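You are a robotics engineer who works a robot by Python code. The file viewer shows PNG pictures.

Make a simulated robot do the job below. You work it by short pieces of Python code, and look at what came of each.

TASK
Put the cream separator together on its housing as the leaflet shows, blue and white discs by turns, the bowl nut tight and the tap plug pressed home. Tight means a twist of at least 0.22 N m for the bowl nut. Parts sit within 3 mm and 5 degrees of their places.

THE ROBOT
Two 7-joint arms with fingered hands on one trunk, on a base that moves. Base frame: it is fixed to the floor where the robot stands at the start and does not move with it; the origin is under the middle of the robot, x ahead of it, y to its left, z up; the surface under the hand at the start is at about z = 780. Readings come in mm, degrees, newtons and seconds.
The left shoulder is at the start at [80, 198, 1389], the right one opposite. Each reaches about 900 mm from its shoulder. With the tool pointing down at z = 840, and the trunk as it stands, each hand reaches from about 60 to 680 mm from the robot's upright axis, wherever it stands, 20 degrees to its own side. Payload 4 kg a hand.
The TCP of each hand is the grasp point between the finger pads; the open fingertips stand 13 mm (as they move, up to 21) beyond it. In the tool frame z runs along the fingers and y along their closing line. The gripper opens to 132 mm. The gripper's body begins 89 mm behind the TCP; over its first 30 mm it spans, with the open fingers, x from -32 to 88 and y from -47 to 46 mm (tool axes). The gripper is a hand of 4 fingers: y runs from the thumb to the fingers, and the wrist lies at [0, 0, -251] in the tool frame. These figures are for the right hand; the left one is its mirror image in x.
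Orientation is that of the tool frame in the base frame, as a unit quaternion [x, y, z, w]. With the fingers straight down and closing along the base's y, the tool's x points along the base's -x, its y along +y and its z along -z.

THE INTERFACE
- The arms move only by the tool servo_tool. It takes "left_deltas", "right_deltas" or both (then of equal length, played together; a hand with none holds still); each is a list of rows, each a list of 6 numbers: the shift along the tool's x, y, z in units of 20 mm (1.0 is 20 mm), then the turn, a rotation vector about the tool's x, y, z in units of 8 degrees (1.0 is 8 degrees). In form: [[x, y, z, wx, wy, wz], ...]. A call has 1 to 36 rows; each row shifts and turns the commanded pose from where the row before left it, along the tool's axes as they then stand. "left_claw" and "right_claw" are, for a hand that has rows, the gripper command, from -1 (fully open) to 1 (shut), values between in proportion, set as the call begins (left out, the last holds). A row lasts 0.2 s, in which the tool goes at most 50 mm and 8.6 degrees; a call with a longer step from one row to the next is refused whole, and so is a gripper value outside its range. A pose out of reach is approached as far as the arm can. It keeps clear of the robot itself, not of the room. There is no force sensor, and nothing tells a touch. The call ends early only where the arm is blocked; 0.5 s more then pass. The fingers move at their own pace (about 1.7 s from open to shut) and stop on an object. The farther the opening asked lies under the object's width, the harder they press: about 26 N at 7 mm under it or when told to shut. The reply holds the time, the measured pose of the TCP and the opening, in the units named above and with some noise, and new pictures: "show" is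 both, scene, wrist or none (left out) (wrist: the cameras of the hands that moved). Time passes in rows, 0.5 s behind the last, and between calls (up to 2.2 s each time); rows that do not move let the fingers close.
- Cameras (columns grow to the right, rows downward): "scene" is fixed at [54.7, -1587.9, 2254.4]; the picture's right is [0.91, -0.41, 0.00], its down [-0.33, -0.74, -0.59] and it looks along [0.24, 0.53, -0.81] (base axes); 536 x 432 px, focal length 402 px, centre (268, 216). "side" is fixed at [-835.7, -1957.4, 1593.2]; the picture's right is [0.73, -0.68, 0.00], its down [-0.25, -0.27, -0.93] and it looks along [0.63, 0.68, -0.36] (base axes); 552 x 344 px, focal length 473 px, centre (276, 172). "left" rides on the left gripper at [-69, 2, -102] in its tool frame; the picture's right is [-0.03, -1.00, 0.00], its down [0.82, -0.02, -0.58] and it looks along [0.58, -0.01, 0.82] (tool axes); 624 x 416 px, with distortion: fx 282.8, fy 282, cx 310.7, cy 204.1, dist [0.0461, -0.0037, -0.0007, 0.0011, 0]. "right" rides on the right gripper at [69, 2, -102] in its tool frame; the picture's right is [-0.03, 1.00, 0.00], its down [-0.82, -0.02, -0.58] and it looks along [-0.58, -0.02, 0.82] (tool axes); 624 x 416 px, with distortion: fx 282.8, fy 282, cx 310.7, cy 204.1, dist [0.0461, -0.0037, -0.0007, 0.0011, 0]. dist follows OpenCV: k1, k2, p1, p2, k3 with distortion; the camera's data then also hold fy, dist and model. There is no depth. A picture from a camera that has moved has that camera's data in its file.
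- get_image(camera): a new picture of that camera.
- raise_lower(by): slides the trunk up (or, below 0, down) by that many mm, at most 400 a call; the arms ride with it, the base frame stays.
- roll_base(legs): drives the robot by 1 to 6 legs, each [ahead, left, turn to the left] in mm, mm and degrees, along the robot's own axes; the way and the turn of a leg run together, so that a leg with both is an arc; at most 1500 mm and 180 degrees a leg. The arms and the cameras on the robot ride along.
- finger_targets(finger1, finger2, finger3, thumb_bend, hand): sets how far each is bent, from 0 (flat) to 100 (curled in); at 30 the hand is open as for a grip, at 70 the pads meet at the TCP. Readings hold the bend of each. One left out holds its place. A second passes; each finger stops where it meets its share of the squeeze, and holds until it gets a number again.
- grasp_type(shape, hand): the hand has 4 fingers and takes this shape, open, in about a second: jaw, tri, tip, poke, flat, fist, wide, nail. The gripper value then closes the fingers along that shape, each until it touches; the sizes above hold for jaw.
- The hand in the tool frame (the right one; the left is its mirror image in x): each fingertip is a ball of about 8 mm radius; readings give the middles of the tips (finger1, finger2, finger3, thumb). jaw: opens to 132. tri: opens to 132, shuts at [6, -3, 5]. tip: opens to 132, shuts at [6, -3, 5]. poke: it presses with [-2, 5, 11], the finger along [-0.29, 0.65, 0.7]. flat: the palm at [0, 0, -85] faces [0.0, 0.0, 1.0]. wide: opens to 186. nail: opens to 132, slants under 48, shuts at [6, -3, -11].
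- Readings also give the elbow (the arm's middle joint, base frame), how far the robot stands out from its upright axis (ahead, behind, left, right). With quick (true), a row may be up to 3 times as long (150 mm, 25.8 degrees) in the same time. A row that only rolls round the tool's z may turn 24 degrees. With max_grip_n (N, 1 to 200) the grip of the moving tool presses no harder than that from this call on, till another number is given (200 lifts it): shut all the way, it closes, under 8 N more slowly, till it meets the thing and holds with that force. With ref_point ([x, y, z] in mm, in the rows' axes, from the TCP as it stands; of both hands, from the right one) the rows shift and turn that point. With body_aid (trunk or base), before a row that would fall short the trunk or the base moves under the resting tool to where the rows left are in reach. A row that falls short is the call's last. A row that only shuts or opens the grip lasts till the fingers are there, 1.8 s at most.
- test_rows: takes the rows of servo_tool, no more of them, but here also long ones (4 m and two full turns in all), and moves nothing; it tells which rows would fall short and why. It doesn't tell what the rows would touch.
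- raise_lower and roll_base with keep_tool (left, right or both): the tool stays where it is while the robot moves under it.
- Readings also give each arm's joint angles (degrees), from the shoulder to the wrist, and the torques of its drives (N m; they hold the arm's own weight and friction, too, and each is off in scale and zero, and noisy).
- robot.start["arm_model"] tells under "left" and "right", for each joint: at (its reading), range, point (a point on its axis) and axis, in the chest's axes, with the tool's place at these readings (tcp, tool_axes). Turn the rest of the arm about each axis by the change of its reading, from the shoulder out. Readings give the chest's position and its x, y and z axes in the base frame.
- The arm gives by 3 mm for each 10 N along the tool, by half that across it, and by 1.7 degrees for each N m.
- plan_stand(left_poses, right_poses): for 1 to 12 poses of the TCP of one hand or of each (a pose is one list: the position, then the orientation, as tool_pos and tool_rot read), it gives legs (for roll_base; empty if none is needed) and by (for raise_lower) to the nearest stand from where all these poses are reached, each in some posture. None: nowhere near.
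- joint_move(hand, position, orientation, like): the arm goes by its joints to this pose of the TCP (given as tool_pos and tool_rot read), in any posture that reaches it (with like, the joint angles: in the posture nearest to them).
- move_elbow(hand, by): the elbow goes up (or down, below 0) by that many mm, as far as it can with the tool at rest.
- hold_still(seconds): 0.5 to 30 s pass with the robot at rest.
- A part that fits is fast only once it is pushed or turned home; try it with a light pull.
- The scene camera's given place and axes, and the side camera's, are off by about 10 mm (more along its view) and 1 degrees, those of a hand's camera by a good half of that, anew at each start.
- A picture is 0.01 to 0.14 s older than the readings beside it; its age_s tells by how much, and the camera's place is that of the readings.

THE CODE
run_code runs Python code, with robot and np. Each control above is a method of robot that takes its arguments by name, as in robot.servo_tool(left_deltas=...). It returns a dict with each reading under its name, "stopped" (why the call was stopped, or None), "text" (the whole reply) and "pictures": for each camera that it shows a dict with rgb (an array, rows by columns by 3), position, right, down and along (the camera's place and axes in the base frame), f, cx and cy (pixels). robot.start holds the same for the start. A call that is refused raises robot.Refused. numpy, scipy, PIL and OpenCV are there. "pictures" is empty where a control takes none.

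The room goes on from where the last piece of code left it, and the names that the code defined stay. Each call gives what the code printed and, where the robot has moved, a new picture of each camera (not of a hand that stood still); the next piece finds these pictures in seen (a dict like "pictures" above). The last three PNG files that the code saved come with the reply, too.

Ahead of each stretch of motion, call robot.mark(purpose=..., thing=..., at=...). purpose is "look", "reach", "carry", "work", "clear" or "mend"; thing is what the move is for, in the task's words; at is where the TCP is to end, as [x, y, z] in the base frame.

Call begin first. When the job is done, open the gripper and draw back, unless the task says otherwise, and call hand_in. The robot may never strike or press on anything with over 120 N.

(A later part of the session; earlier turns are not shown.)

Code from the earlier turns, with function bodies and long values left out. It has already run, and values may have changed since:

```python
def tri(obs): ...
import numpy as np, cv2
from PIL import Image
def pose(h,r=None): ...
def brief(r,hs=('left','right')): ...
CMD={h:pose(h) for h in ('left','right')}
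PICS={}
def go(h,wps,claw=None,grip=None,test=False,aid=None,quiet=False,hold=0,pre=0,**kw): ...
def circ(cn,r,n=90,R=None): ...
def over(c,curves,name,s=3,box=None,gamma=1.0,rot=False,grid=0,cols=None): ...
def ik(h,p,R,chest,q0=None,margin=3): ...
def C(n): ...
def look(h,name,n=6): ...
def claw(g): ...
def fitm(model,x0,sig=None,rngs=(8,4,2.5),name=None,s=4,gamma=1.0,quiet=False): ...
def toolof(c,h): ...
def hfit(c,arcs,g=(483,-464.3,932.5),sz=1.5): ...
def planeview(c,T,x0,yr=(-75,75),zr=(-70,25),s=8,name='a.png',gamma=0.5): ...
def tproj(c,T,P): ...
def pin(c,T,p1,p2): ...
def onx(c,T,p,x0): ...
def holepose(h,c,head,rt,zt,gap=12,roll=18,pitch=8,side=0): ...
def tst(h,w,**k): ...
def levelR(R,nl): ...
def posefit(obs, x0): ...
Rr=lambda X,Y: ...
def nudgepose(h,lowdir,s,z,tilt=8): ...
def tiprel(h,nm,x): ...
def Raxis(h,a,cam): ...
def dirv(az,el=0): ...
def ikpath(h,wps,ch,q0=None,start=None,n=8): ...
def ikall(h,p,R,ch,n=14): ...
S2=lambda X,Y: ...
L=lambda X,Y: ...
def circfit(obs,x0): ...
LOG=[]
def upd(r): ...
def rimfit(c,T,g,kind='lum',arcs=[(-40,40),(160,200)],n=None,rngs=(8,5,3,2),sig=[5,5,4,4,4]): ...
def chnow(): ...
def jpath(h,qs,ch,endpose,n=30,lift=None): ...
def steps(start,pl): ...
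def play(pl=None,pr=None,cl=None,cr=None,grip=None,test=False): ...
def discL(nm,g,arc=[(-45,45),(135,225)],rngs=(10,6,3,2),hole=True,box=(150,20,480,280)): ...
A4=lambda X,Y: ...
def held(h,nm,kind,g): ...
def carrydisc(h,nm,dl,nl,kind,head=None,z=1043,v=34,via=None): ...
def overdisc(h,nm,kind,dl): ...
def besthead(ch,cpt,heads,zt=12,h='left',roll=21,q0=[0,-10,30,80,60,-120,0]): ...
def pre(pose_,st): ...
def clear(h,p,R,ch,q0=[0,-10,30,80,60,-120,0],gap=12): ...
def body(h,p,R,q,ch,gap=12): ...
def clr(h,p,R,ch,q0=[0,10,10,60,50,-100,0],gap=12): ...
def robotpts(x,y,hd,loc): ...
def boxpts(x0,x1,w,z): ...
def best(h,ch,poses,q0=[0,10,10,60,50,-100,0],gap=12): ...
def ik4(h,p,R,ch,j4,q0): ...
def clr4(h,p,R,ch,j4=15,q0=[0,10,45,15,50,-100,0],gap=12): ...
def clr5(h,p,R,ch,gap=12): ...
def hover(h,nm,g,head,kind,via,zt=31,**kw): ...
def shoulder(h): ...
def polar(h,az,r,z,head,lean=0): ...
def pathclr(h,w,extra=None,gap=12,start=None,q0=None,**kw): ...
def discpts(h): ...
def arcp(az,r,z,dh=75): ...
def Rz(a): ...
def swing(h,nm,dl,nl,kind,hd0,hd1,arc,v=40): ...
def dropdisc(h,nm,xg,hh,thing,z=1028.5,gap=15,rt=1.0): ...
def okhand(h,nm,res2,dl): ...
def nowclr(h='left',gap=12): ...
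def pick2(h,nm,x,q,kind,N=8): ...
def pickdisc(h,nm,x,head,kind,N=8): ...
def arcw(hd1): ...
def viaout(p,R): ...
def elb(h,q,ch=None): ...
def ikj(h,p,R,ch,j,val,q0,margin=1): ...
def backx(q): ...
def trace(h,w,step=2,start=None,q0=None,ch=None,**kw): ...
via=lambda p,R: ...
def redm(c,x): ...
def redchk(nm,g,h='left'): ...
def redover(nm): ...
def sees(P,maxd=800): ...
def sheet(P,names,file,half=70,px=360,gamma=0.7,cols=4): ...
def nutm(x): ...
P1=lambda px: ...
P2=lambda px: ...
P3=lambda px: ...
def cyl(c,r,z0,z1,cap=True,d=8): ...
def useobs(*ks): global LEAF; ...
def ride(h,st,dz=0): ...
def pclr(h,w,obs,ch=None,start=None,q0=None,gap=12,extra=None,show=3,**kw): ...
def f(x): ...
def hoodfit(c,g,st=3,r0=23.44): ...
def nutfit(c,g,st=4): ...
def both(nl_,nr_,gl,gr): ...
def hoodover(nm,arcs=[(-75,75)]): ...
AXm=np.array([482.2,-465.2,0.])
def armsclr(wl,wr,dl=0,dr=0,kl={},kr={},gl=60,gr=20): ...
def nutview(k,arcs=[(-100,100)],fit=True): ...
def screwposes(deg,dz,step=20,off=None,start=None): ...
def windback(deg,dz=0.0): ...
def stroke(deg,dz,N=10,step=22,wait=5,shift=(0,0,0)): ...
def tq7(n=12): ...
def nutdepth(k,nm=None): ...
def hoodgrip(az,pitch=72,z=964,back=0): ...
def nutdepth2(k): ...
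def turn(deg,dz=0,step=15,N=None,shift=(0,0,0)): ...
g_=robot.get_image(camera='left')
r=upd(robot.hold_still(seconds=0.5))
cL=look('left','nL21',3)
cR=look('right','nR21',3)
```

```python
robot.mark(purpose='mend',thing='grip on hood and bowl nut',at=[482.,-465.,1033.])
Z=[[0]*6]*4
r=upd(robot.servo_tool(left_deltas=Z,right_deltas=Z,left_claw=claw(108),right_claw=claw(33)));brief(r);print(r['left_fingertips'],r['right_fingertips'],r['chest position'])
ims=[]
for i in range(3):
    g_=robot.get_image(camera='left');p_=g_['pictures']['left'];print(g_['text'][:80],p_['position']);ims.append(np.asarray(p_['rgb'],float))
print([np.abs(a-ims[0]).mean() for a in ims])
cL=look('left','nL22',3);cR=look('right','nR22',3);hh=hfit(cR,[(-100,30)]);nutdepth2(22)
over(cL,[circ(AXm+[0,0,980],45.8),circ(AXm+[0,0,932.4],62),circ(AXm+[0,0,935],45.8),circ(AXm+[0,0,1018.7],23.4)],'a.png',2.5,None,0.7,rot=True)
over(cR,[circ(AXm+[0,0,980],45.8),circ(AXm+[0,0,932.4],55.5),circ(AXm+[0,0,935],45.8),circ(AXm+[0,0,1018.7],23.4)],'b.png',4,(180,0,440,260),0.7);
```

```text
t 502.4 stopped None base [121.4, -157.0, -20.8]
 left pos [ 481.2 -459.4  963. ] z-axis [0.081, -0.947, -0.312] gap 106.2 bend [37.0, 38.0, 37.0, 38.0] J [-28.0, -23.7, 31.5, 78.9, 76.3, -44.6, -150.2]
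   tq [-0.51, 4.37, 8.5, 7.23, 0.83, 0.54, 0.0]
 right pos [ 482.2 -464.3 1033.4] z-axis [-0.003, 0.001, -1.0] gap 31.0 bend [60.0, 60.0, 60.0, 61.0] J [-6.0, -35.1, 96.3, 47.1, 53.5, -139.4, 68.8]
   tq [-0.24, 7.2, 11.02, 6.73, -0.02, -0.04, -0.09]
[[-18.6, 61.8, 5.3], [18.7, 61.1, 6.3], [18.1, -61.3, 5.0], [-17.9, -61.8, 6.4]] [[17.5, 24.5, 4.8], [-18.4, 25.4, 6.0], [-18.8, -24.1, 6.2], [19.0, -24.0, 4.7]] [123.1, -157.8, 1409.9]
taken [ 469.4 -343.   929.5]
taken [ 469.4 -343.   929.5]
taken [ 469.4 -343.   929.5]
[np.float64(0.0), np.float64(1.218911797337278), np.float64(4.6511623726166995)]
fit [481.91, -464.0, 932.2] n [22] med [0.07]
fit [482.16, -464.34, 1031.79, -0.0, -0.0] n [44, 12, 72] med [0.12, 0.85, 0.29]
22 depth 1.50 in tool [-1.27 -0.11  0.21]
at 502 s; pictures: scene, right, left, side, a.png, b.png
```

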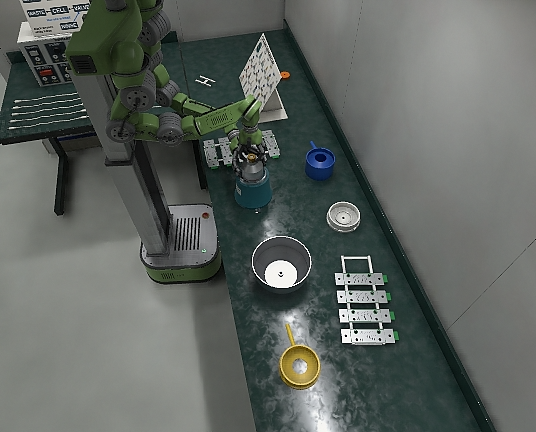

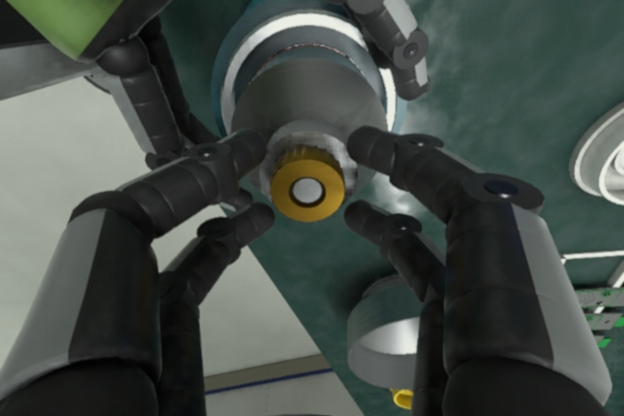

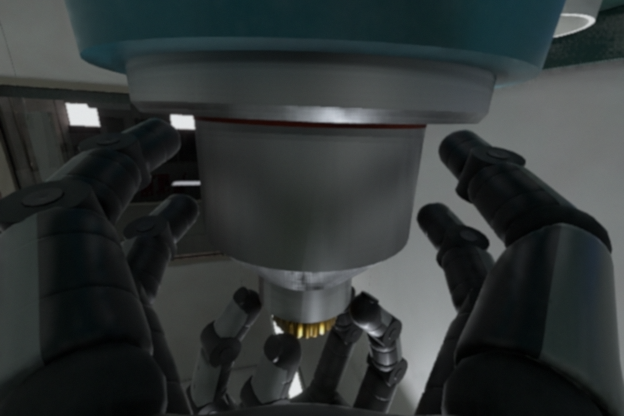

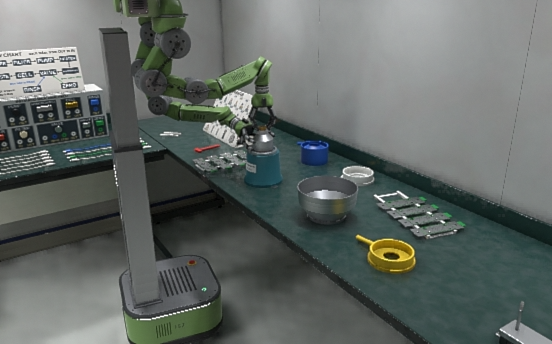

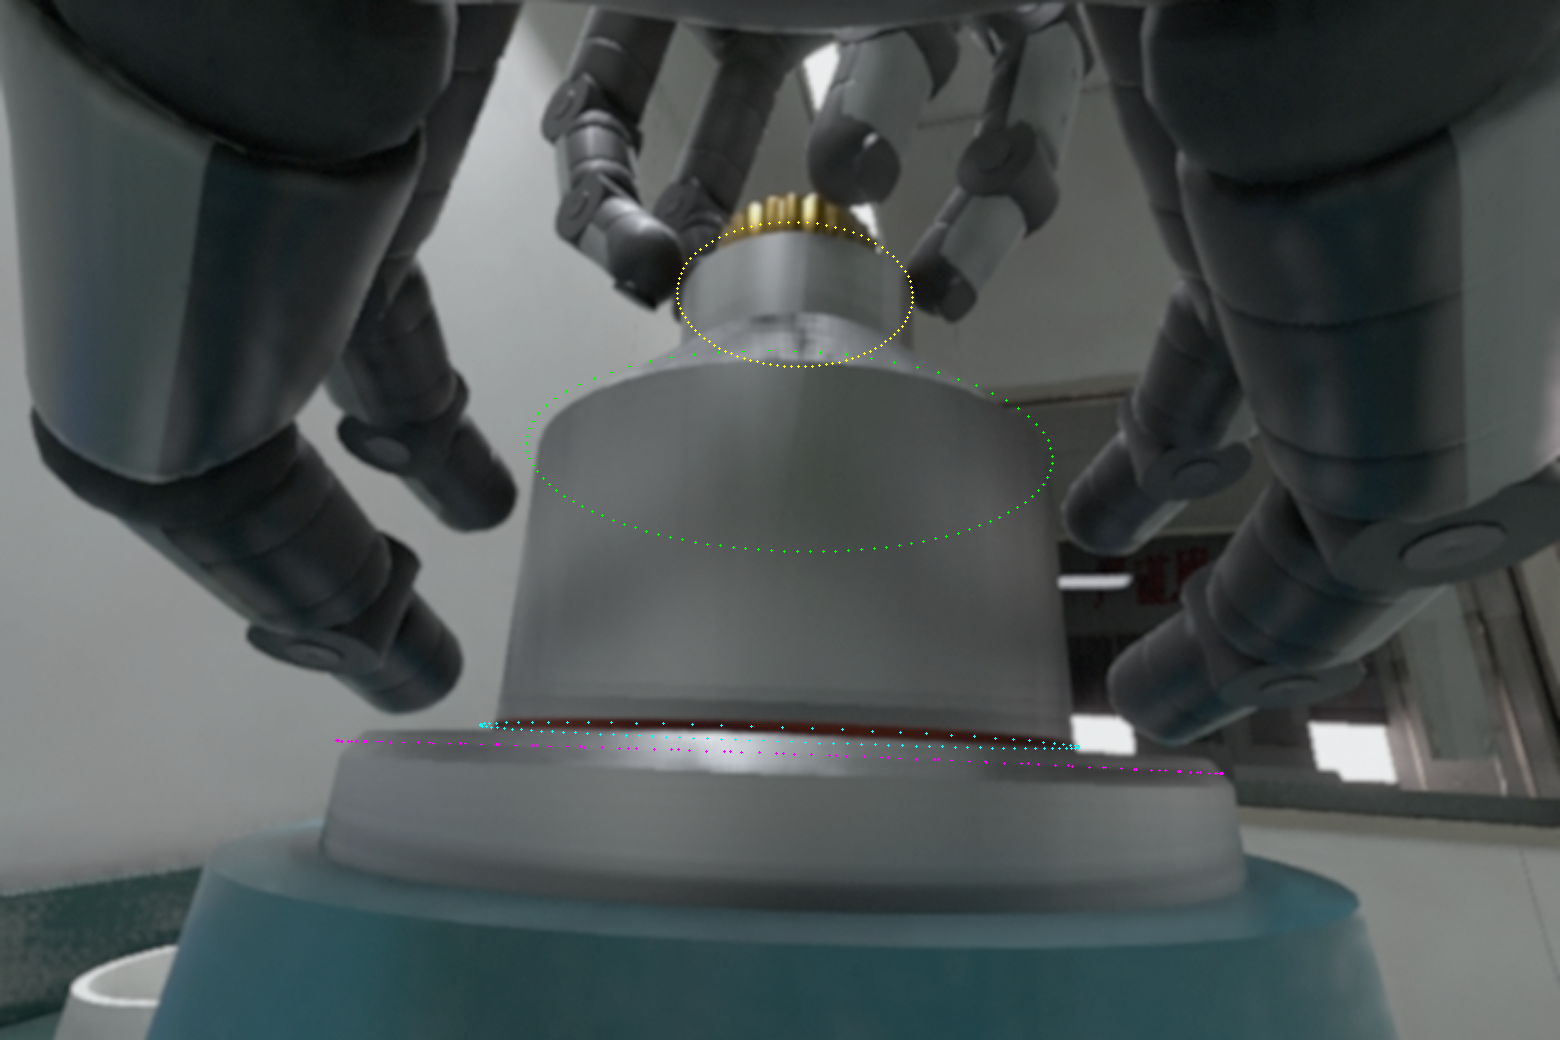

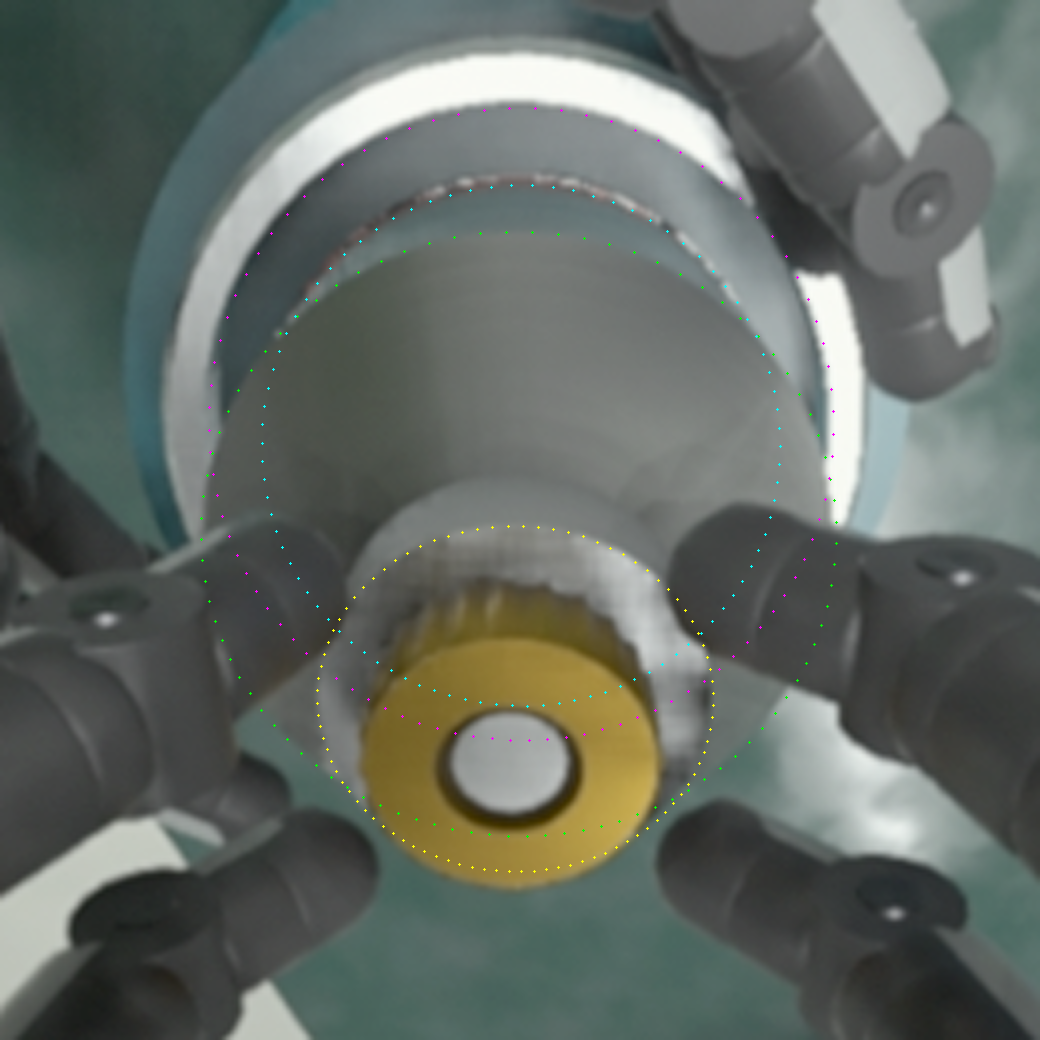

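```python
p,R=CMD['left'];zt=R.apply([0,0,1]);hz=zt.copy();hz[2]=0;hz/=np.linalg.norm(hz)
T=toolof(PICS['nL22'],'left');tp=pose('left')[0]+R.apply([-18,0,5]);print('lower pair now',tp-AXm)
dL=hz*((AXm-tp)@hz)+[0,0,955.5-tp[2]];print(dL)
pn=p+dL
ch=chnow();ql=ik('left',pn,R,ch)[0];S1=body('left',pn,R,ql,ch,100);o=[]
for P_,R_ in screwposes(90,0,15):
    qr=ik('right',P_,R_,ch)[0];S2_=body('right',P_,R_,qr,ch,10);o.append((np.linalg.norm(S1[:,None,:3]-S2_[None,:,:3],axis=2)-S1[:,3][:,None]-S2_[:,3][None]).min())
print(np.round(o))
robot.mark(purpose='work',thing='bowl nut',at=[482.,-465.,1033.])
r=go('left',[(pn,R,6)],grip=12,quiet=True)
r=upd(robot.finger_targets(finger1=52,thumb_bend=52,hand='left'));print(r['left_fingertips'],r['left_bend'],r['left_tool_pos'],r['left_joint torques'])
cL=look('left','nL23',2);over(cL,[],'a.png',2,None,0.7,rot=True);
```

```text
lower pair now [ -1.07   6.6  944.34]
[ 0.58 -6.65 11.16]
[25. 25. 27. 26. 26. 25.]
[[-17.9, 49.6, 8.3], [18.7, 61.1, 6.3], [18.1, -61.3, 5.0], [-18.0, -50.4, 6.5]] [44.0, 38.0, 37.0, 41.0] [483.5, -468.4, 973.7] [-0.8, 2.4, 8.19, 7.19, 0.75, 0.14, 0.05]
at 505 s; pictures: scene, left, side, a.png
```

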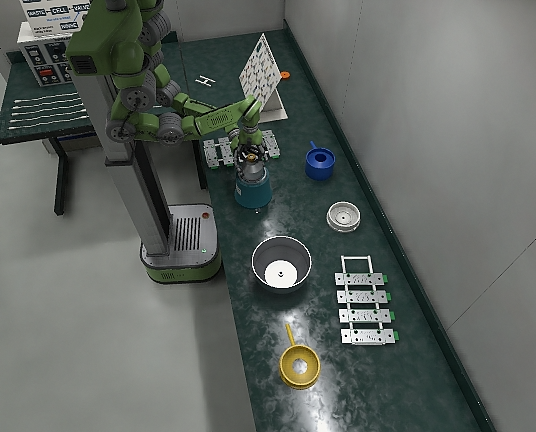

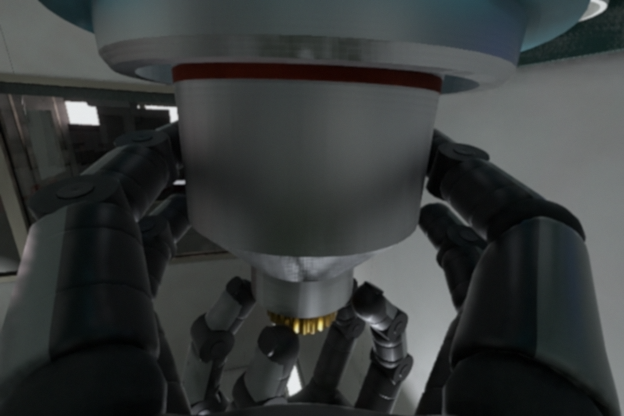

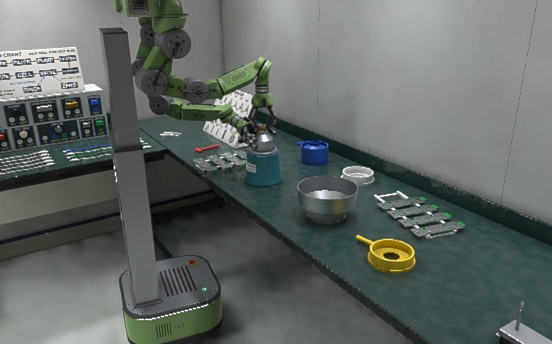

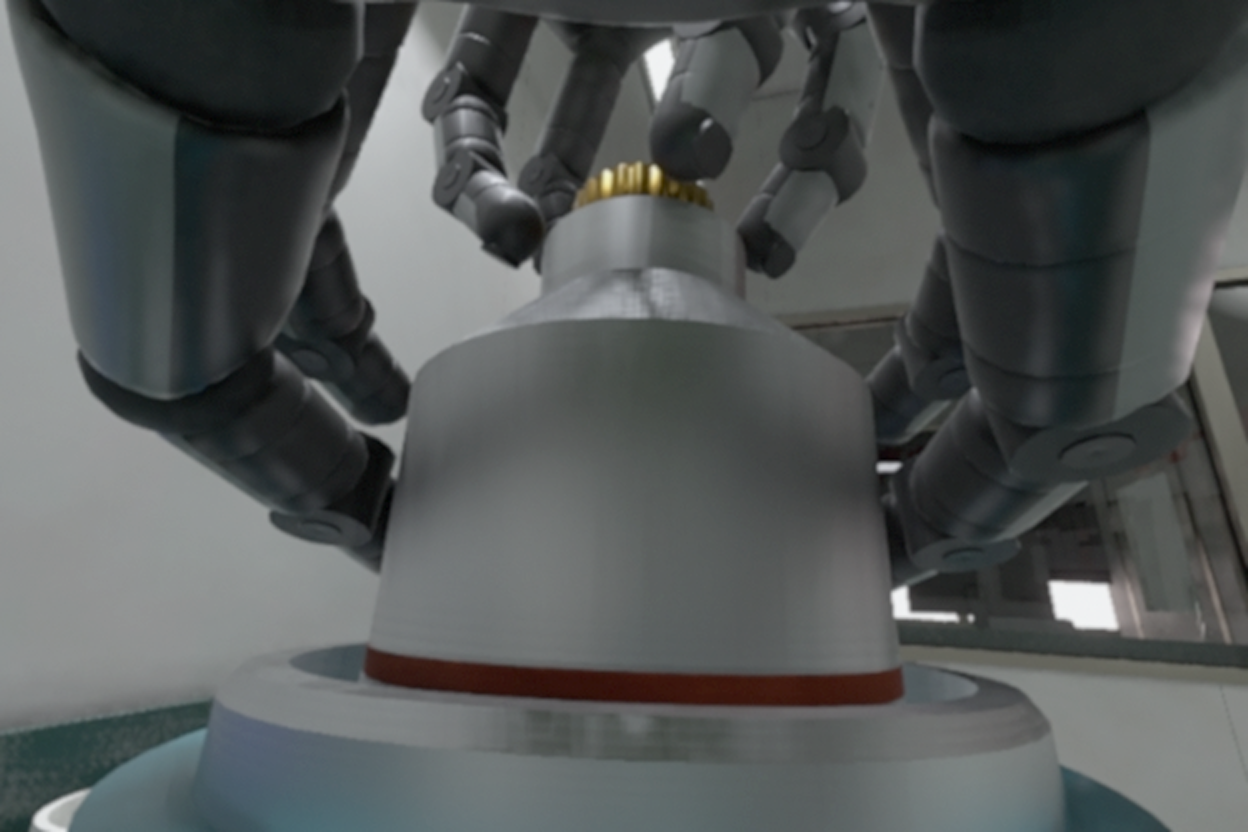

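```python
p,R=CMD['right'];r=go('right',[(p+R.apply([-0.5,0.3,0.1]),R,3)],grip=20,quiet=True)
r=upd(robot.finger_targets(finger1=69,finger2=69,finger3=69,thumb_bend=69,hand='right'));print(r['right_fingertips'],r['right_bend'],r['right_tool_pos'],r['right_joint torques'],r['left_tool_pos'])
c0=look('right','nR24',2)
tp=np.array(r['right_fingertips'])
if tp[:,2].min()>2.5:
    r=turn(12,0,step=6);print(r['left_tool_pos'],r['left_joint torques'],r['right_tool_pos'])
c1=look('right','nR25',2)
Image.fromarray(np.hstack([over(c,[],None,6,(250,125,370,235),0.7) for c in(c0,c1)])).save('a.png')
```

```text
[[17.5, 13.7, 6.1], [-18.1, 9.2, 4.9], [-18.0, -8.7, 5.0], [20.3, -11.5, 6.1]] [66.0, 69.0, 70.0, 69.0] [482.3, -464.6, 1036.0] [-0.17, 5.5, 8.29, 5.64, -0.04, 0.14, 0.16] [482.3, -467.7, 972.8]
J7 79.9 tq [-1.43, 5.54, 9.26, 5.64, 0.63, 0.76, 0.26] lag [-0.08  0.47  0.52] [[17.5, 11.3, 4.8], [-17.7, 10.0, 4.7], [-18.2, -10.0, 5.6], [18.8, -12.5, 4.8]] 5.7
[481.8, -464.8, 974.8] [-1.38, 5.99, 9.71, 7.81, 1.12, 0.98, 0.1] [481.7, -464.8, 1033.9]
at 509 s; pictures: scene, right, left, side, a.png
```

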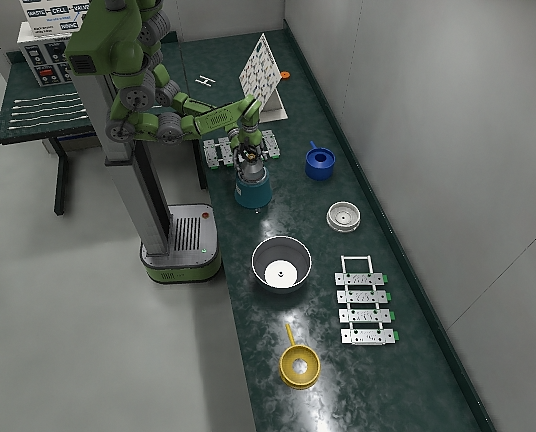

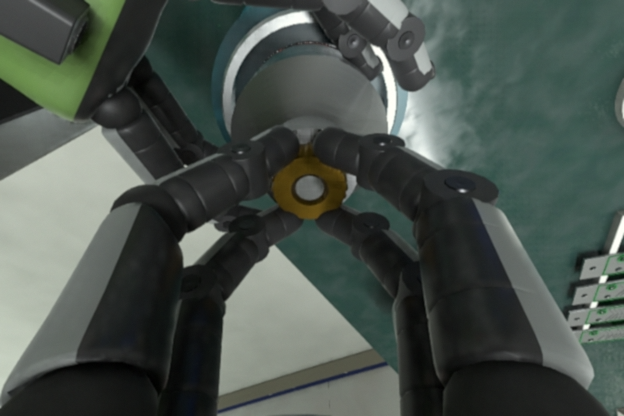

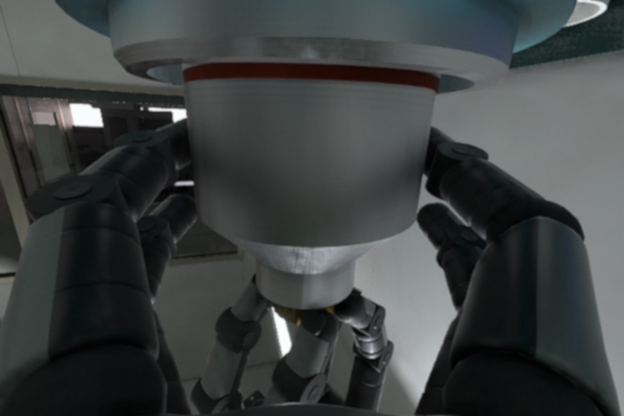

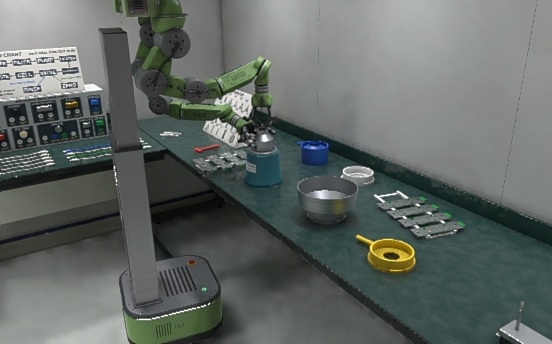

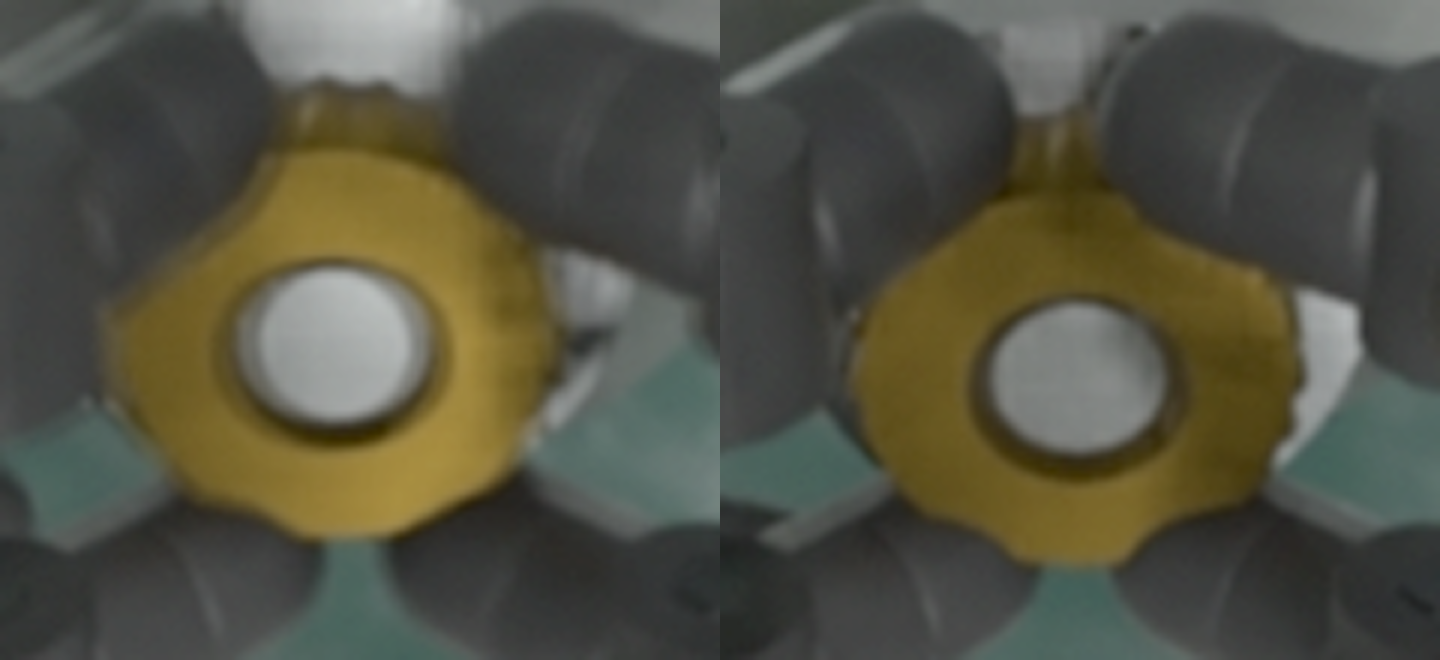

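```python
TQ=[];ims=[]
for i in range(5):
    r=turn(8,0,step=4);TQ.append(r['right_joint torques'][6]);print('   ',r['t'],r['left_tool_pos'],r['left_joint torques'],r['right_tool_pos'])
    tp=np.array(r['right_fingertips'])
    if r['stopped'] or TQ[-1]>0.42 or tp[:,2].min()<2 or r['right_tool_pos'][2]>1039: break
r=upd(robot.hold_still(seconds=0.5));print('hold',r['right_joint torques'],r['left_tool_pos'],r['right_tool_pos'])
c0=look('right','nR26',1)
r=upd(robot.servo_tool(right_deltas=[[0]*6]*3,right_claw=claw(33)));brief(r)
c1=look('right','nR27',3);nutdepth2(27)
Image.fromarray(np.hstack([over(c,[],None,6,(250,125,370,235),0.7) for c in(c0,c1)])).save('a.png')
```

```text
J7 88.1 tq [-1.2, 5.93, 8.82, 6.11, 0.49, 0.72, 0.39] lag [-0.01  0.36  0.6 ] [[17.9, 9.4, 4.9], [-18.7, 11.2, 4.5], [-18.2, -10.0, 5.6], [18.8, -12.5, 4.8]] 5.6
    510.0 [481.7, -464.8, 975.0] [-1.27, 6.55, 9.78, 7.69, 1.1, 1.1, 0.16] [480.4, -463.8, 1035.7]
J7 95.8 tq [-0.68, 5.5, 8.94, 5.45, 0.52, 0.73, 0.24] lag [-0.2   0.3   0.99] [[17.9, 9.4, 4.9], [-18.7, 11.2, 4.5], [-18.2, -10.0, 5.6], [18.7, -9.6, 4.1]] 5.6
    510.6 [481.7, -464.6, 975.0] [-1.53, 6.39, 9.9, 7.61, 1.14, 1.07, 0.11] [480.4, -463.7, 1035.9]
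J7 103.4 tq [-0.24, 5.29, 9.13, 5.68, 0.26, 0.62, 0.54] lag [0.29 0.3  1.54] [[18.0, 10.1, 6.1], [-18.7, 11.2, 4.5], [-18.2, -10.0, 5.6], [18.7, -9.6, 4.1]] 5.7
    512.1 [480.9, -462.4, 973.2] [-1.28, 7.88, 10.78, 8.92, 1.33, 1.6, 0.19] [481.4, -462.8, 1035.5]
hold [-1.06, 5.12, 8.7, 5.73, 0.54, 0.98, 0.77] [480.7, -462.5, 973.4] [481.4, -462.8, 1035.7]
t 514.8 stopped None base [121.4, -157.1, -20.8]
 left pos [ 481.8 -464.5  974.6] z-axis [0.083, -0.946, -0.314] gap 82.7 bend [44.0, 38.0, 37.0, 41.0] J [-28.5, -23.9, 33.1, 79.3, 73.9, -45.1, -146.9]
   tq [-1.02, 5.2, 8.85, 7.16, 0.83, 0.82, 0.02]
 right pos [ 483.  -464.4 1032.5] z-axis [-0.001, -0.004, -1.0] gap 34.3 bend [60.0, 60.0, 60.0, 60.0] J [-6.0, -35.2, 96.0, 47.5, 52.9, -138.9, 104.2]
   tq [-0.69, 7.31, 10.72, 6.36, 0.06, -0.14, -0.03]
fit [480.97, -464.89, 1030.82, -0.0, -0.0] n [44, 11, 63] med [0.26, 0.53, 0.43]
27 depth 1.57 in tool [-1.6  -0.1   0.04]
at 515 s; pictures: scene, right, side, a.png
```

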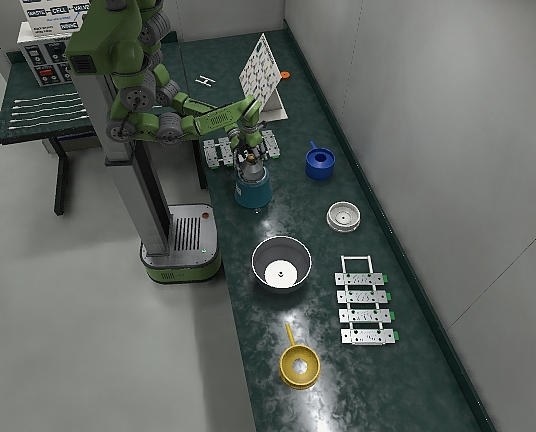

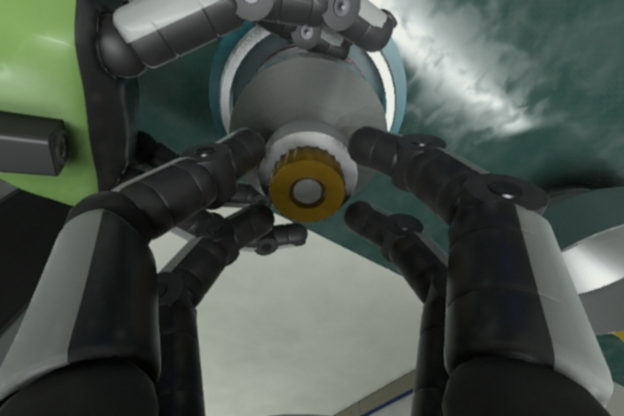

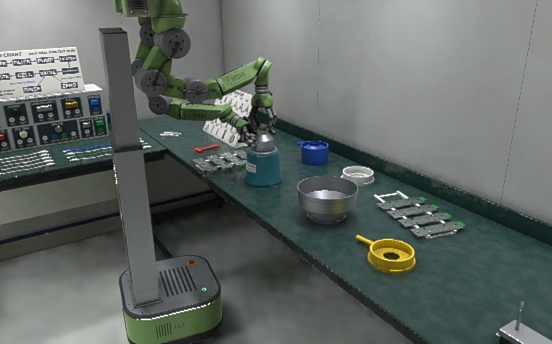

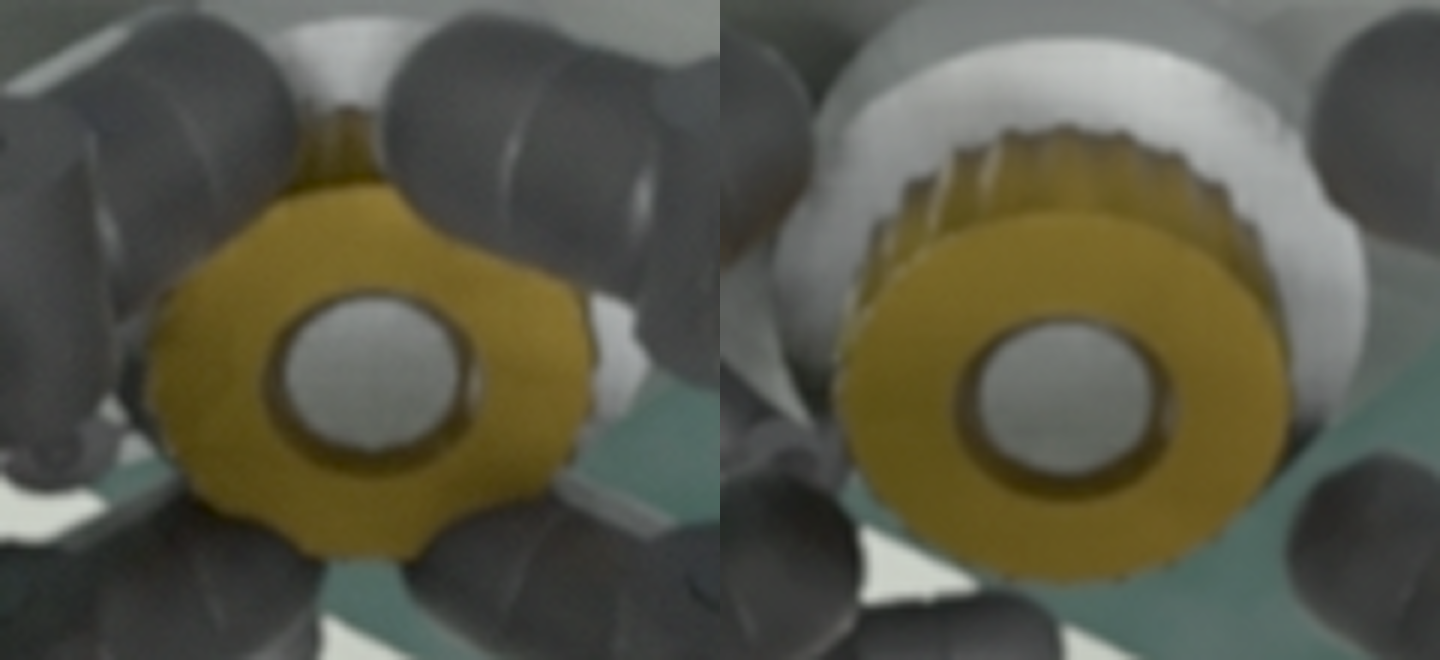

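```python
a=sees([1010,298,790],700);print(a);sheet([1010,298,790],[k[1] for k in a[:12]],'a.png',half=60)
a=sees([834.7,-454.3,830],520);print(a)
sheet([840,-425,830],['E_L','rd5','rd6','rd8','nR16','nu1','A_r1','wm3'],'b.png',half=130,px=450)
for P in(AXm+90*dirv(79)+[0,0,783],AXm-90*dirv(79)+[0,0,783]):
    print(sees(P,420))
```

```text
56., 197.])), (464, 'd5', array([ 56., 196.])), (466, 'r2', array([479., 311.])), (471, 'h2', array([ 15., 169.])), (478, 'w1vL', array([235., 331.])), (481, 'w1nL', array([497., 270.])), (481, 'nu5', array([273., 266.])), (484, 'A_r1', array([371., 284.])), (484, 'w1uL', array([237., 323.])), (485, 'nR12', array([595., 177.])), (492, 'h5', array([ 36., 158.])), (493, 'w1tL', array([239., 313.])), (500, 'ho10', array([179., 280.])), (501, 'd1l', array([233., 295.])), (501, 'ho9', array([179., 280.])), (505, 'rd7', array([310., 310.])), (507, 'wl3', array([368., 318.])), (507, 'wm3', array([366., 314.])), (508, 'wf3', array([366., 310.])), (509, 'bf3', array([465., 311.])), (510, 'b2d', array([180., 290.])), (511, 'bl3', array([376., 296.])), (511, 'ho8', array([181., 272.])), (513, 'd1k', array([237., 284.])), (513, 'rd6', array([310., 304.])), (514, 'bf2', array([454., 295.])), (514, 'nL9', array([589., 122.])), (514, 'nL10', array([589., 121.])), (514, 'nL11', array([589., 122.])), (514, 'nL12', array([589., 121.])), (514, 'nL13', array([591., 119.])), (515, 'r1', array([450., 260.])), (515, 'd1i', array([225., 277.])), (515, 'nL1', array([590., 121.])), (515, 'nL2', array([590., 121.])), (515, 'nL3', array([590., 121.])), (515, 'nL4', array([590., 121.])), (515, 'nL5', array([590., 121.])), (515, 'nL7', array([590., 121.])), (515, 'nL8', array([589., 121.])), (515, 'nL14', array([591., 119.])), (516, 'd1j', array([224., 278.])), (516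, 'nL6', array([590., 121.])), (518, 'wl2', array([366., 299.])), (520, 'w1c', array([144., 276.])), (520, 'nR16', array([284., 300.]))]
[(279, 'r4', array([412.,  33.])), (279, 'r5', array([410.,  33.])), (280, 'r3', array([413.,  34.])), (280, 'r6', array([412.,  33.])), (281, 'r7', array([416.,  31.])), (289, 'r2', array([408.,  36.])), (313, 'w1vL', array([384., 134.])), (320, 'w1a2', array([594., 167.])), (321, 'b18', array([383., 394.])), (322, 'b19', array([382., 392.])), (324, 'd1e', array([484., 248.])), (324, 'w1uL', array([382., 130.])), (325, 'b20', array([380., 382.])), (325, 'd1f', array([484., 247.])), (329, 'b17', array([378., 373.])), (330, 'd5', array([333., 102.])), (331, 'd4', array([334., 104.])), (332, 'd1d', array([475., 229.])), (333, 'b6', array([378., 404.])), (334, 'w1a', array([575., 154.])), (335, 'h4', array([317., 148.])), (336, 'b2', array([377., 403.])), (336, 'b3', array([377., 403.])), (336, 'd1g', array([463., 224.])), (338, 'b8', array([368., 406.])), (339, 'w1tL', array([378., 125.])), (341, 'd1c', array([387., 403.])), (343, 'b21', array([377., 394.])), (343, 'd1l', array([396., 135.])), (345, 'b14', array([378., 386.])), (347, 'b4', array([372., 376.])), (347, 'b5', array([372., 376.])), (351, 'rd7', array([391.,  95.])), (360, 'h3', array([317., 139.])), (360, 'nR27', array([236.,  20.])), (361, 'b1', array([366., 345.])), (361, 'd1k', array([393., 128.])), (362, 'nR26', array([238.,  19.])), (363, 'rd6', array([388.,  95.])), (364, 'ho10', array([361., 134.])), (365, 'h2', array([320., 137.])), (366, 'ho9', array([360., 133.])), (371, 'nR10', array([232.,  84.])), (372, 'bf3', array([557.,  39.])), (373, 'bl3', array([529.,  84.])), (373, 'nR8', array([233.,  80.])), (373, 'nR18', array([236.,  92.])), (374, 'nR13', array([236.,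  92.])), (376, 'wm3', array([504., 103.])), (376, 'nR16', array([379., 104.])), (377, 'r1', array([384.,  26.])), (377, 'wl3', array([506., 106.])), (377, 'wf3', array([504.,  99.])), (379, 'nR6', array([237.,  97.])), (380, 'ho8', array([357., 129.])), (382, 'nL1', array([318.,  52.])), (382, 'nL2', array([318.,  52.])), (382, 'nL3', array([318.,  52.])), (382, 'nL7', array([318.,  52.])), (382, 'nL8', array([318.,  53.])), (382, 'nL9', array([317.,  53.])), (382, 'nL10', array([318.,  53.])), (382, 'nL11', array([318.,  53.])), (382, 'nL12', array([318.,  53.])), (382, 'nL13', array([318.,  50.])), (382, 'nL14', array([319.,  50.])), (383, 'h1', array([369., 144.])), (383, 'bf2', array([529.,  30.])), (383, 'nL4', array([318.,  52.])), (383, 'nL5', array([318.,  52.])), (383, 'nR5', array([367., 119.])), (383, 'nL6', array([319.,  52.])), (383, 'nR11', array([272., 138.])), (383, 'nR19', array([273., 137.])), (384, 'nR15', array([273., 139.])), (385, 'd1i', array([282.,  57.])), (385, 'd1j', array([280.,  57.])), (385, 'nR9', array([272., 139.])), (385, 'nR14', array([274., 138.])), (386, 'b2d', array([273.,  75.])), (387, 'right0', array([175., 175.])), (387, 'nR7', array([274., 139.])), (388, 'bl2', array([513.,  64.])), (388, 'nR4', array([269., 134.])), (391, 'nR3', array([270., 134.])), (392, 'wl2', array([494.,  90.])), (394, 'wf2', array([499.,  88.])), (395, 'h5', array([318., 130.])), (395, 'wm2', array([497.,  87.])), (395, 'nR2', array([270., 133.])), (396, 'rd8', array([382.,  86.])), (400, 'd1h', array([273.,  53.])), (402, 'b2c', array([269.,  70.])), (403, 'w1c', array([265.,  74.])), (403, 'w1sL', array([369., 104.])), (407, 'A_l1', array([199., 137.])), (407, 'nu6', array([272., 129.])), (407, 'nR1', array([272., 129.])), (408, 'A_l2', array([199., 137.])),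 (409, 'L5', array([314., 179.])), (409, 'L7', array([314., 178.])), (409, 'L8', array([314., 178.])), (409, 'L9', array([314., 178.])), (410, 'Lx', array([314., 178.])), (410, 'L6', array([314., 179.])), (410, 'ho7', array([357., 119.])), (411, 'L1', array([314., 178.])), (412, 'L2', array([315., 177.])), (412, 'L3', array([315., 177.])), (412, 'L4', array([315., 177.])), (416, 'rd5', array([380.,  80.]))]
[(181, 'b18', array([269., 279.])), (183, 'b19', array([269., 278.])), (188, 'b20', array([270., 268.])), (190, 'b15', array([270., 309.])), (191, 'b7', array([263., 303.])), (191, 'b16', array([269., 312.])), (192, 'b6', array([263., 300.])), (194, 'b17', array([271., 260.])), (195, 'b2', array([264., 299.])), (195, 'd1e', array([320., 245.])), (195, 'd1f', array([321., 244.])), (196, 'b3', array([264., 298.])), (199, 'b10', array([263., 299.])), (199, 'b11', array([262., 299.])), (199, 'b13', array([260., 296.])), (200, 'b9', array([260., 295.])), (201, 'b22', array([277., 288.])), (201, 'd1a', array([277., 288.])), (201, 'd1b', array([278., 285.])), (203, 'b12', array([255., 291.])), (205, 'b14', array([275., 285.])), (205, 'd1d', array([319., 219.])), (212, 'b4', array([269., 272.])), (212, 'b5', array([269., 272.])), (213, 'd1g', array([309., 213.])), (215, 'b8', array([263., 272.])), (215, 'd1c', array([293., 264.])), (221, 'b21', array([282., 259.])), (233, 'b1', array([275., 242.])), (293, 'w1vL', array([217.,  27.])), (298, 'r4', array([229., 133.])), (298, 'r6', array([229., 132.])), (298, 'r7', array([233., 131.])), (299, 'r3', array([231., 133.])), (299, 'r5', array([228., 132.])), (305, 'w1uL', array([221.,  26.])), (308, 'r2', array([231., 130.])), (321, 'w1tL', array([224.,  24.])), (330, 'd1l', array([262.,  16.])), (345, 'rd7', array([226.,  53.])), (350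, 'd1k', array([266.,  14.])), (356, 'rd6', array([230.,  54.])), (365, 'nR13', array([390.,  47.])), (365, 'nR16', array([231.,  44.])), (366, 'nR5', array([236.,  22.])), (366, 'nR10', array([390.,  61.])), (366, 'nR18', array([390.,  54.])), (368, 'nR6', array([386.,  44.])), (370, 'nR8', array([390.,  66.])), (378, 'nR27', array([370., 117.])), (381, 'nR26', array([369., 118.])), (382, 'bl3', array([360.,  30.])), (383, 'wl3', array([346.,  55.])), (383, 'wm3', array([346.,  51.])), (383, 'nR12', array([276., 140.])), (384, 'wf3', array([345.,  48.])), (384, 'nR25', array([348., 136.])), (385, 'nR22', array([335., 145.])), (386, 'nR20', array([338., 143.])), (386, 'nR21', array([337., 144.])), (387, 'nR17', array([322., 147.])), (388, 'w1sL', array([241.,  17.])), (388, 'nR24', array([335., 145.])), (391, 'bf3', array([362.,  55.])), (391, 'rd8', array([237.,  48.])), (392, 'r1', array([247., 103.])), (392, 'bl2', array([348.,  15.])), (396, 'wl2', array([340.,  43.])), (396, 'bf2', array([345.,  50.])), (399, 'wm2', array([344.,  39.])), (400, 'wf2', array([345.,  39.])), (410, 'rd5', array([240.,  44.]))]
at 515 s; pictures: a.png, b.png
```

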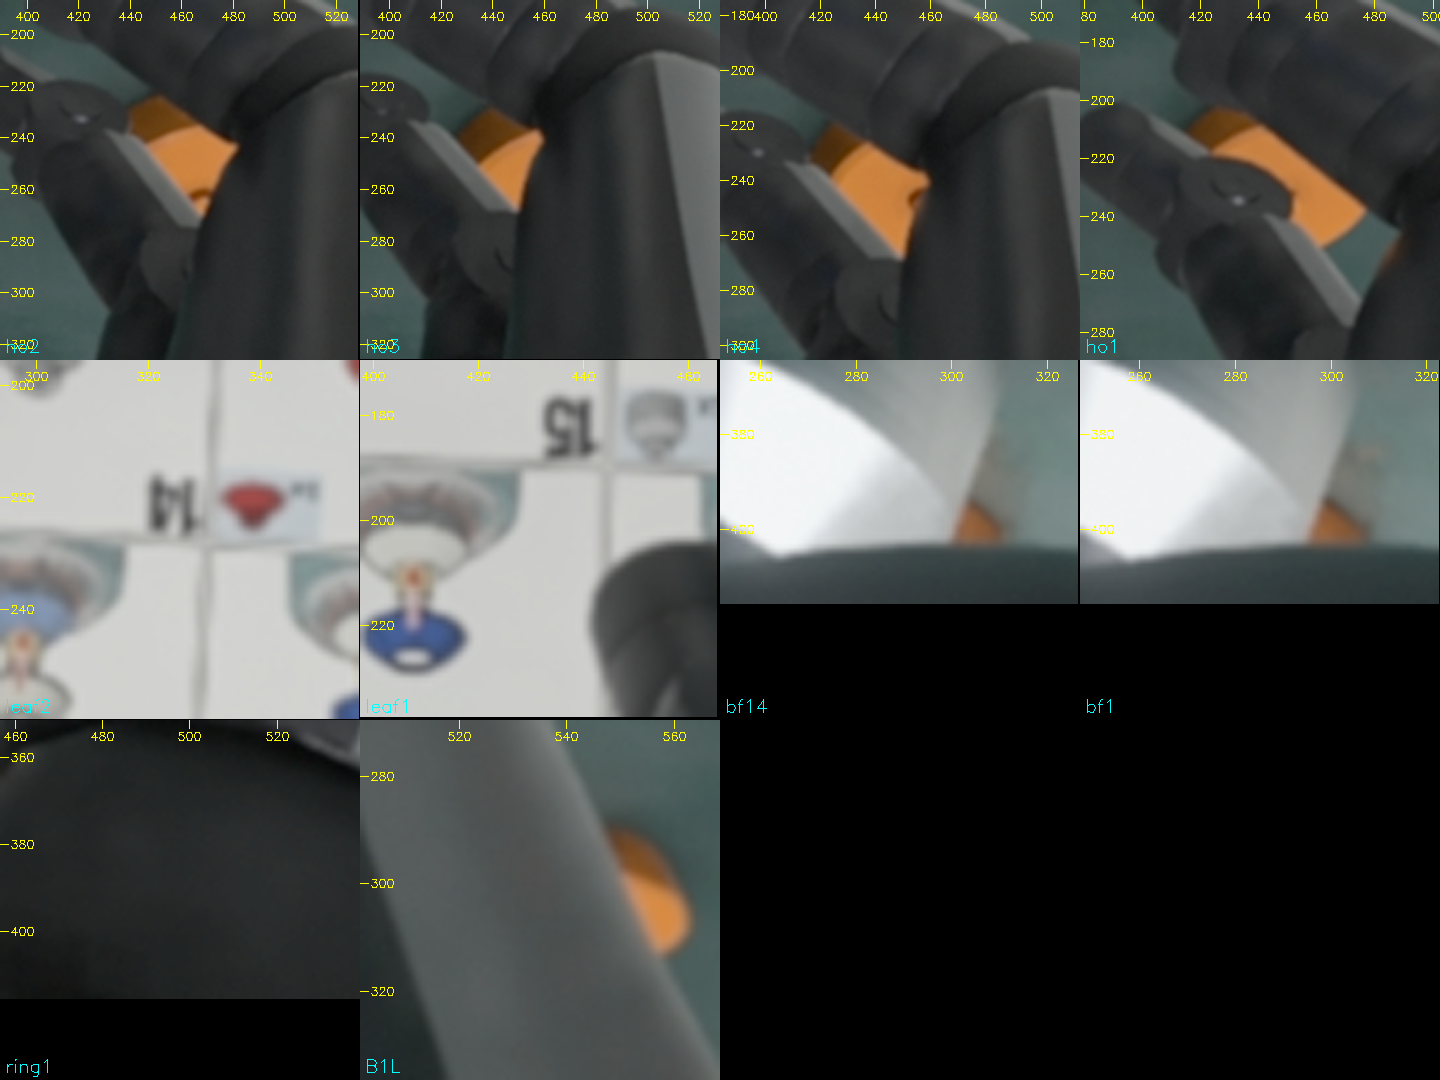

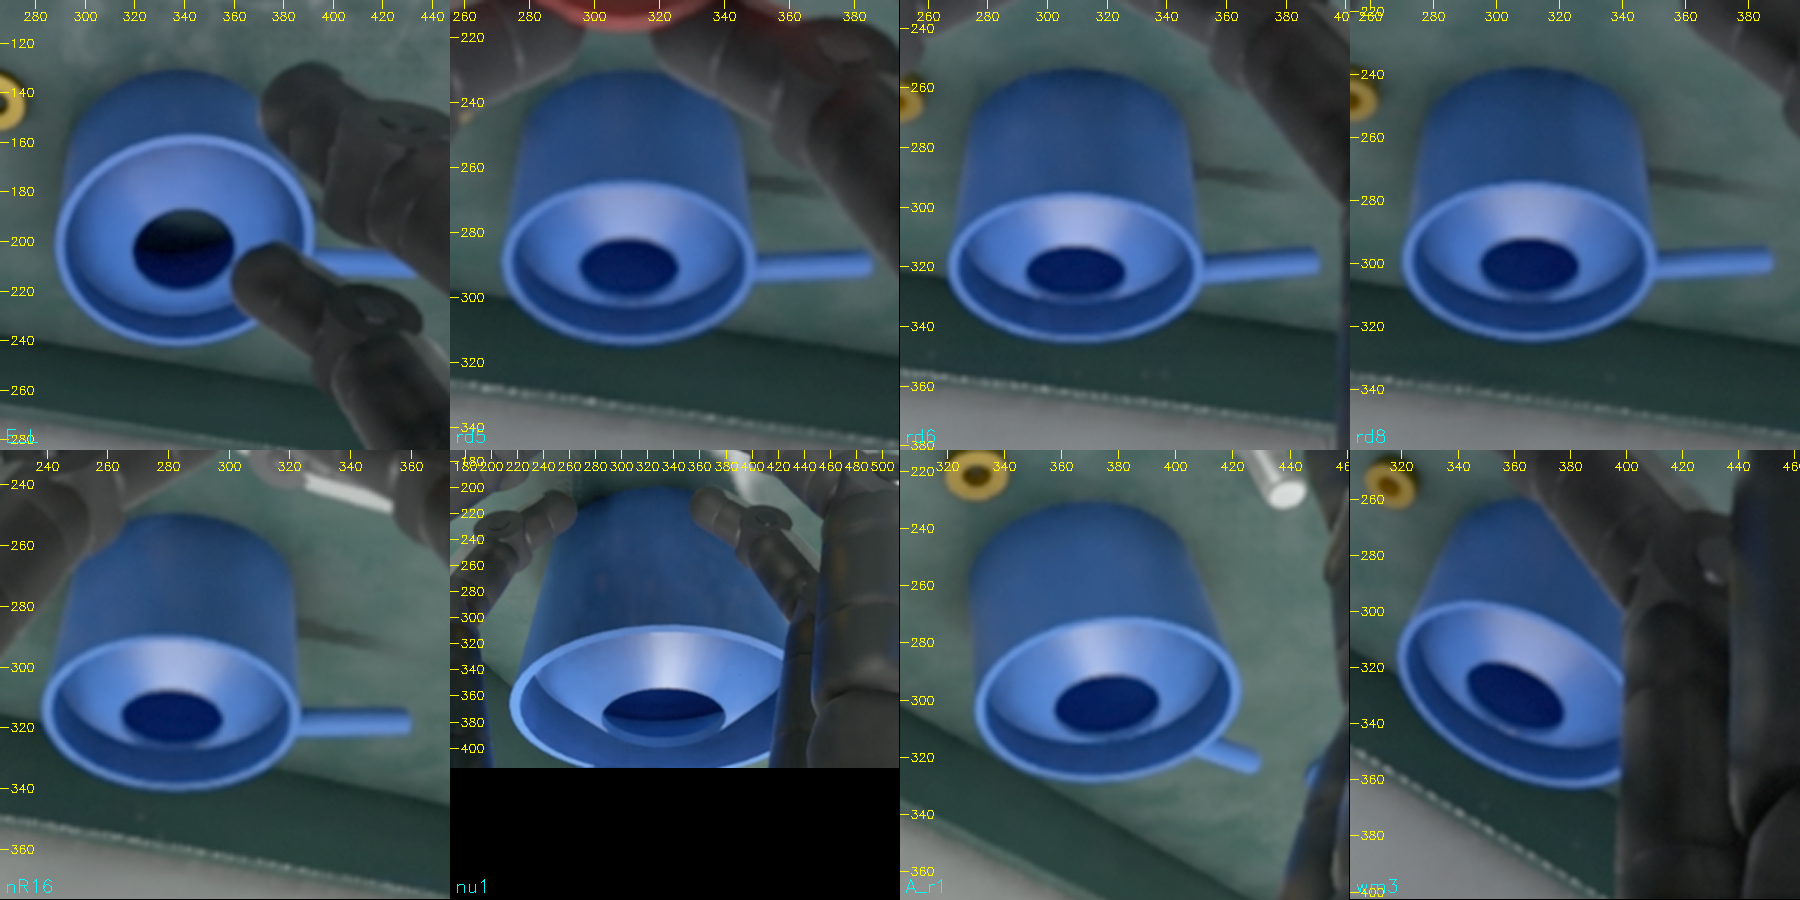

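```python
cs=[C(n) for n in('E_L','rd8','nR16','A_r1')]
def blum(x):
    M=[]
    for c in cs: M+=[(c,[x[0],x[1],x[2]],x[3],'b',1,[(110,250)]),(c,[x[0],x[1],x[2]],x[3],'lum',1,[(-60,60)]),(c,[x[0],x[1],x[2]],x[4],'lum',-1,[(120,240)]),(c,[x[0],x[1],780],x[3],'blue',1,[(-40,40)]),(c,[x[0],x[1],x[5]],x[6],'lum',-1,[(0,360)])]
    return M
xb=fitm(blum,[834.7,-454.3,860,65,61,858,27],sig=[5,5,5,3,3,8,3],rngs=(4,2),name='a.png',s=3.5)
print(tri([(C('rd8'),388,299),(C('nR16'),360,318),(C('A_r1'),429,322.5),(C('rd5'),385.5,289.5)]))
sheet(AXm+90*dirv(79)+[0,0,783],['nL1','r4','h1','right0','w1vL','d5'],'b.png',half=30,px=300,cols=6)
sheet(AXm-90*dirv(79)+[0,0,783],['b18','d1e','r4','r1','w1vL','b1'],'c.png',half=30,px=300,cols=6)
```

```text
fit [834.2, -453.31, 863.47, 68.69, 62.37, 862.88, 26.64] n [21, 24, 19, 16, 72, 28, 24, 24, 16, 70, 28, 24, 24, 16, 72, 27, 24, 24, 16, 72] med [0.07, 0.35, 0.18, 0.1, 0.25, 1.01, 1.18, 1.79, 1.47, 0.6, 0.7, 0.57, 0.6, 0.58, 1.07, 0.22, 0.19, 0.23, 0.95, 0.51]
(array([ 856.31, -311.79,  835.75]), [array([-0.7,  0.8]), array([ 1.2, -0.1]), array([-0.1, -0.6]), array([-0.3, -0.1])])
at 515 s; pictures: a.png, b.png, c.png
```

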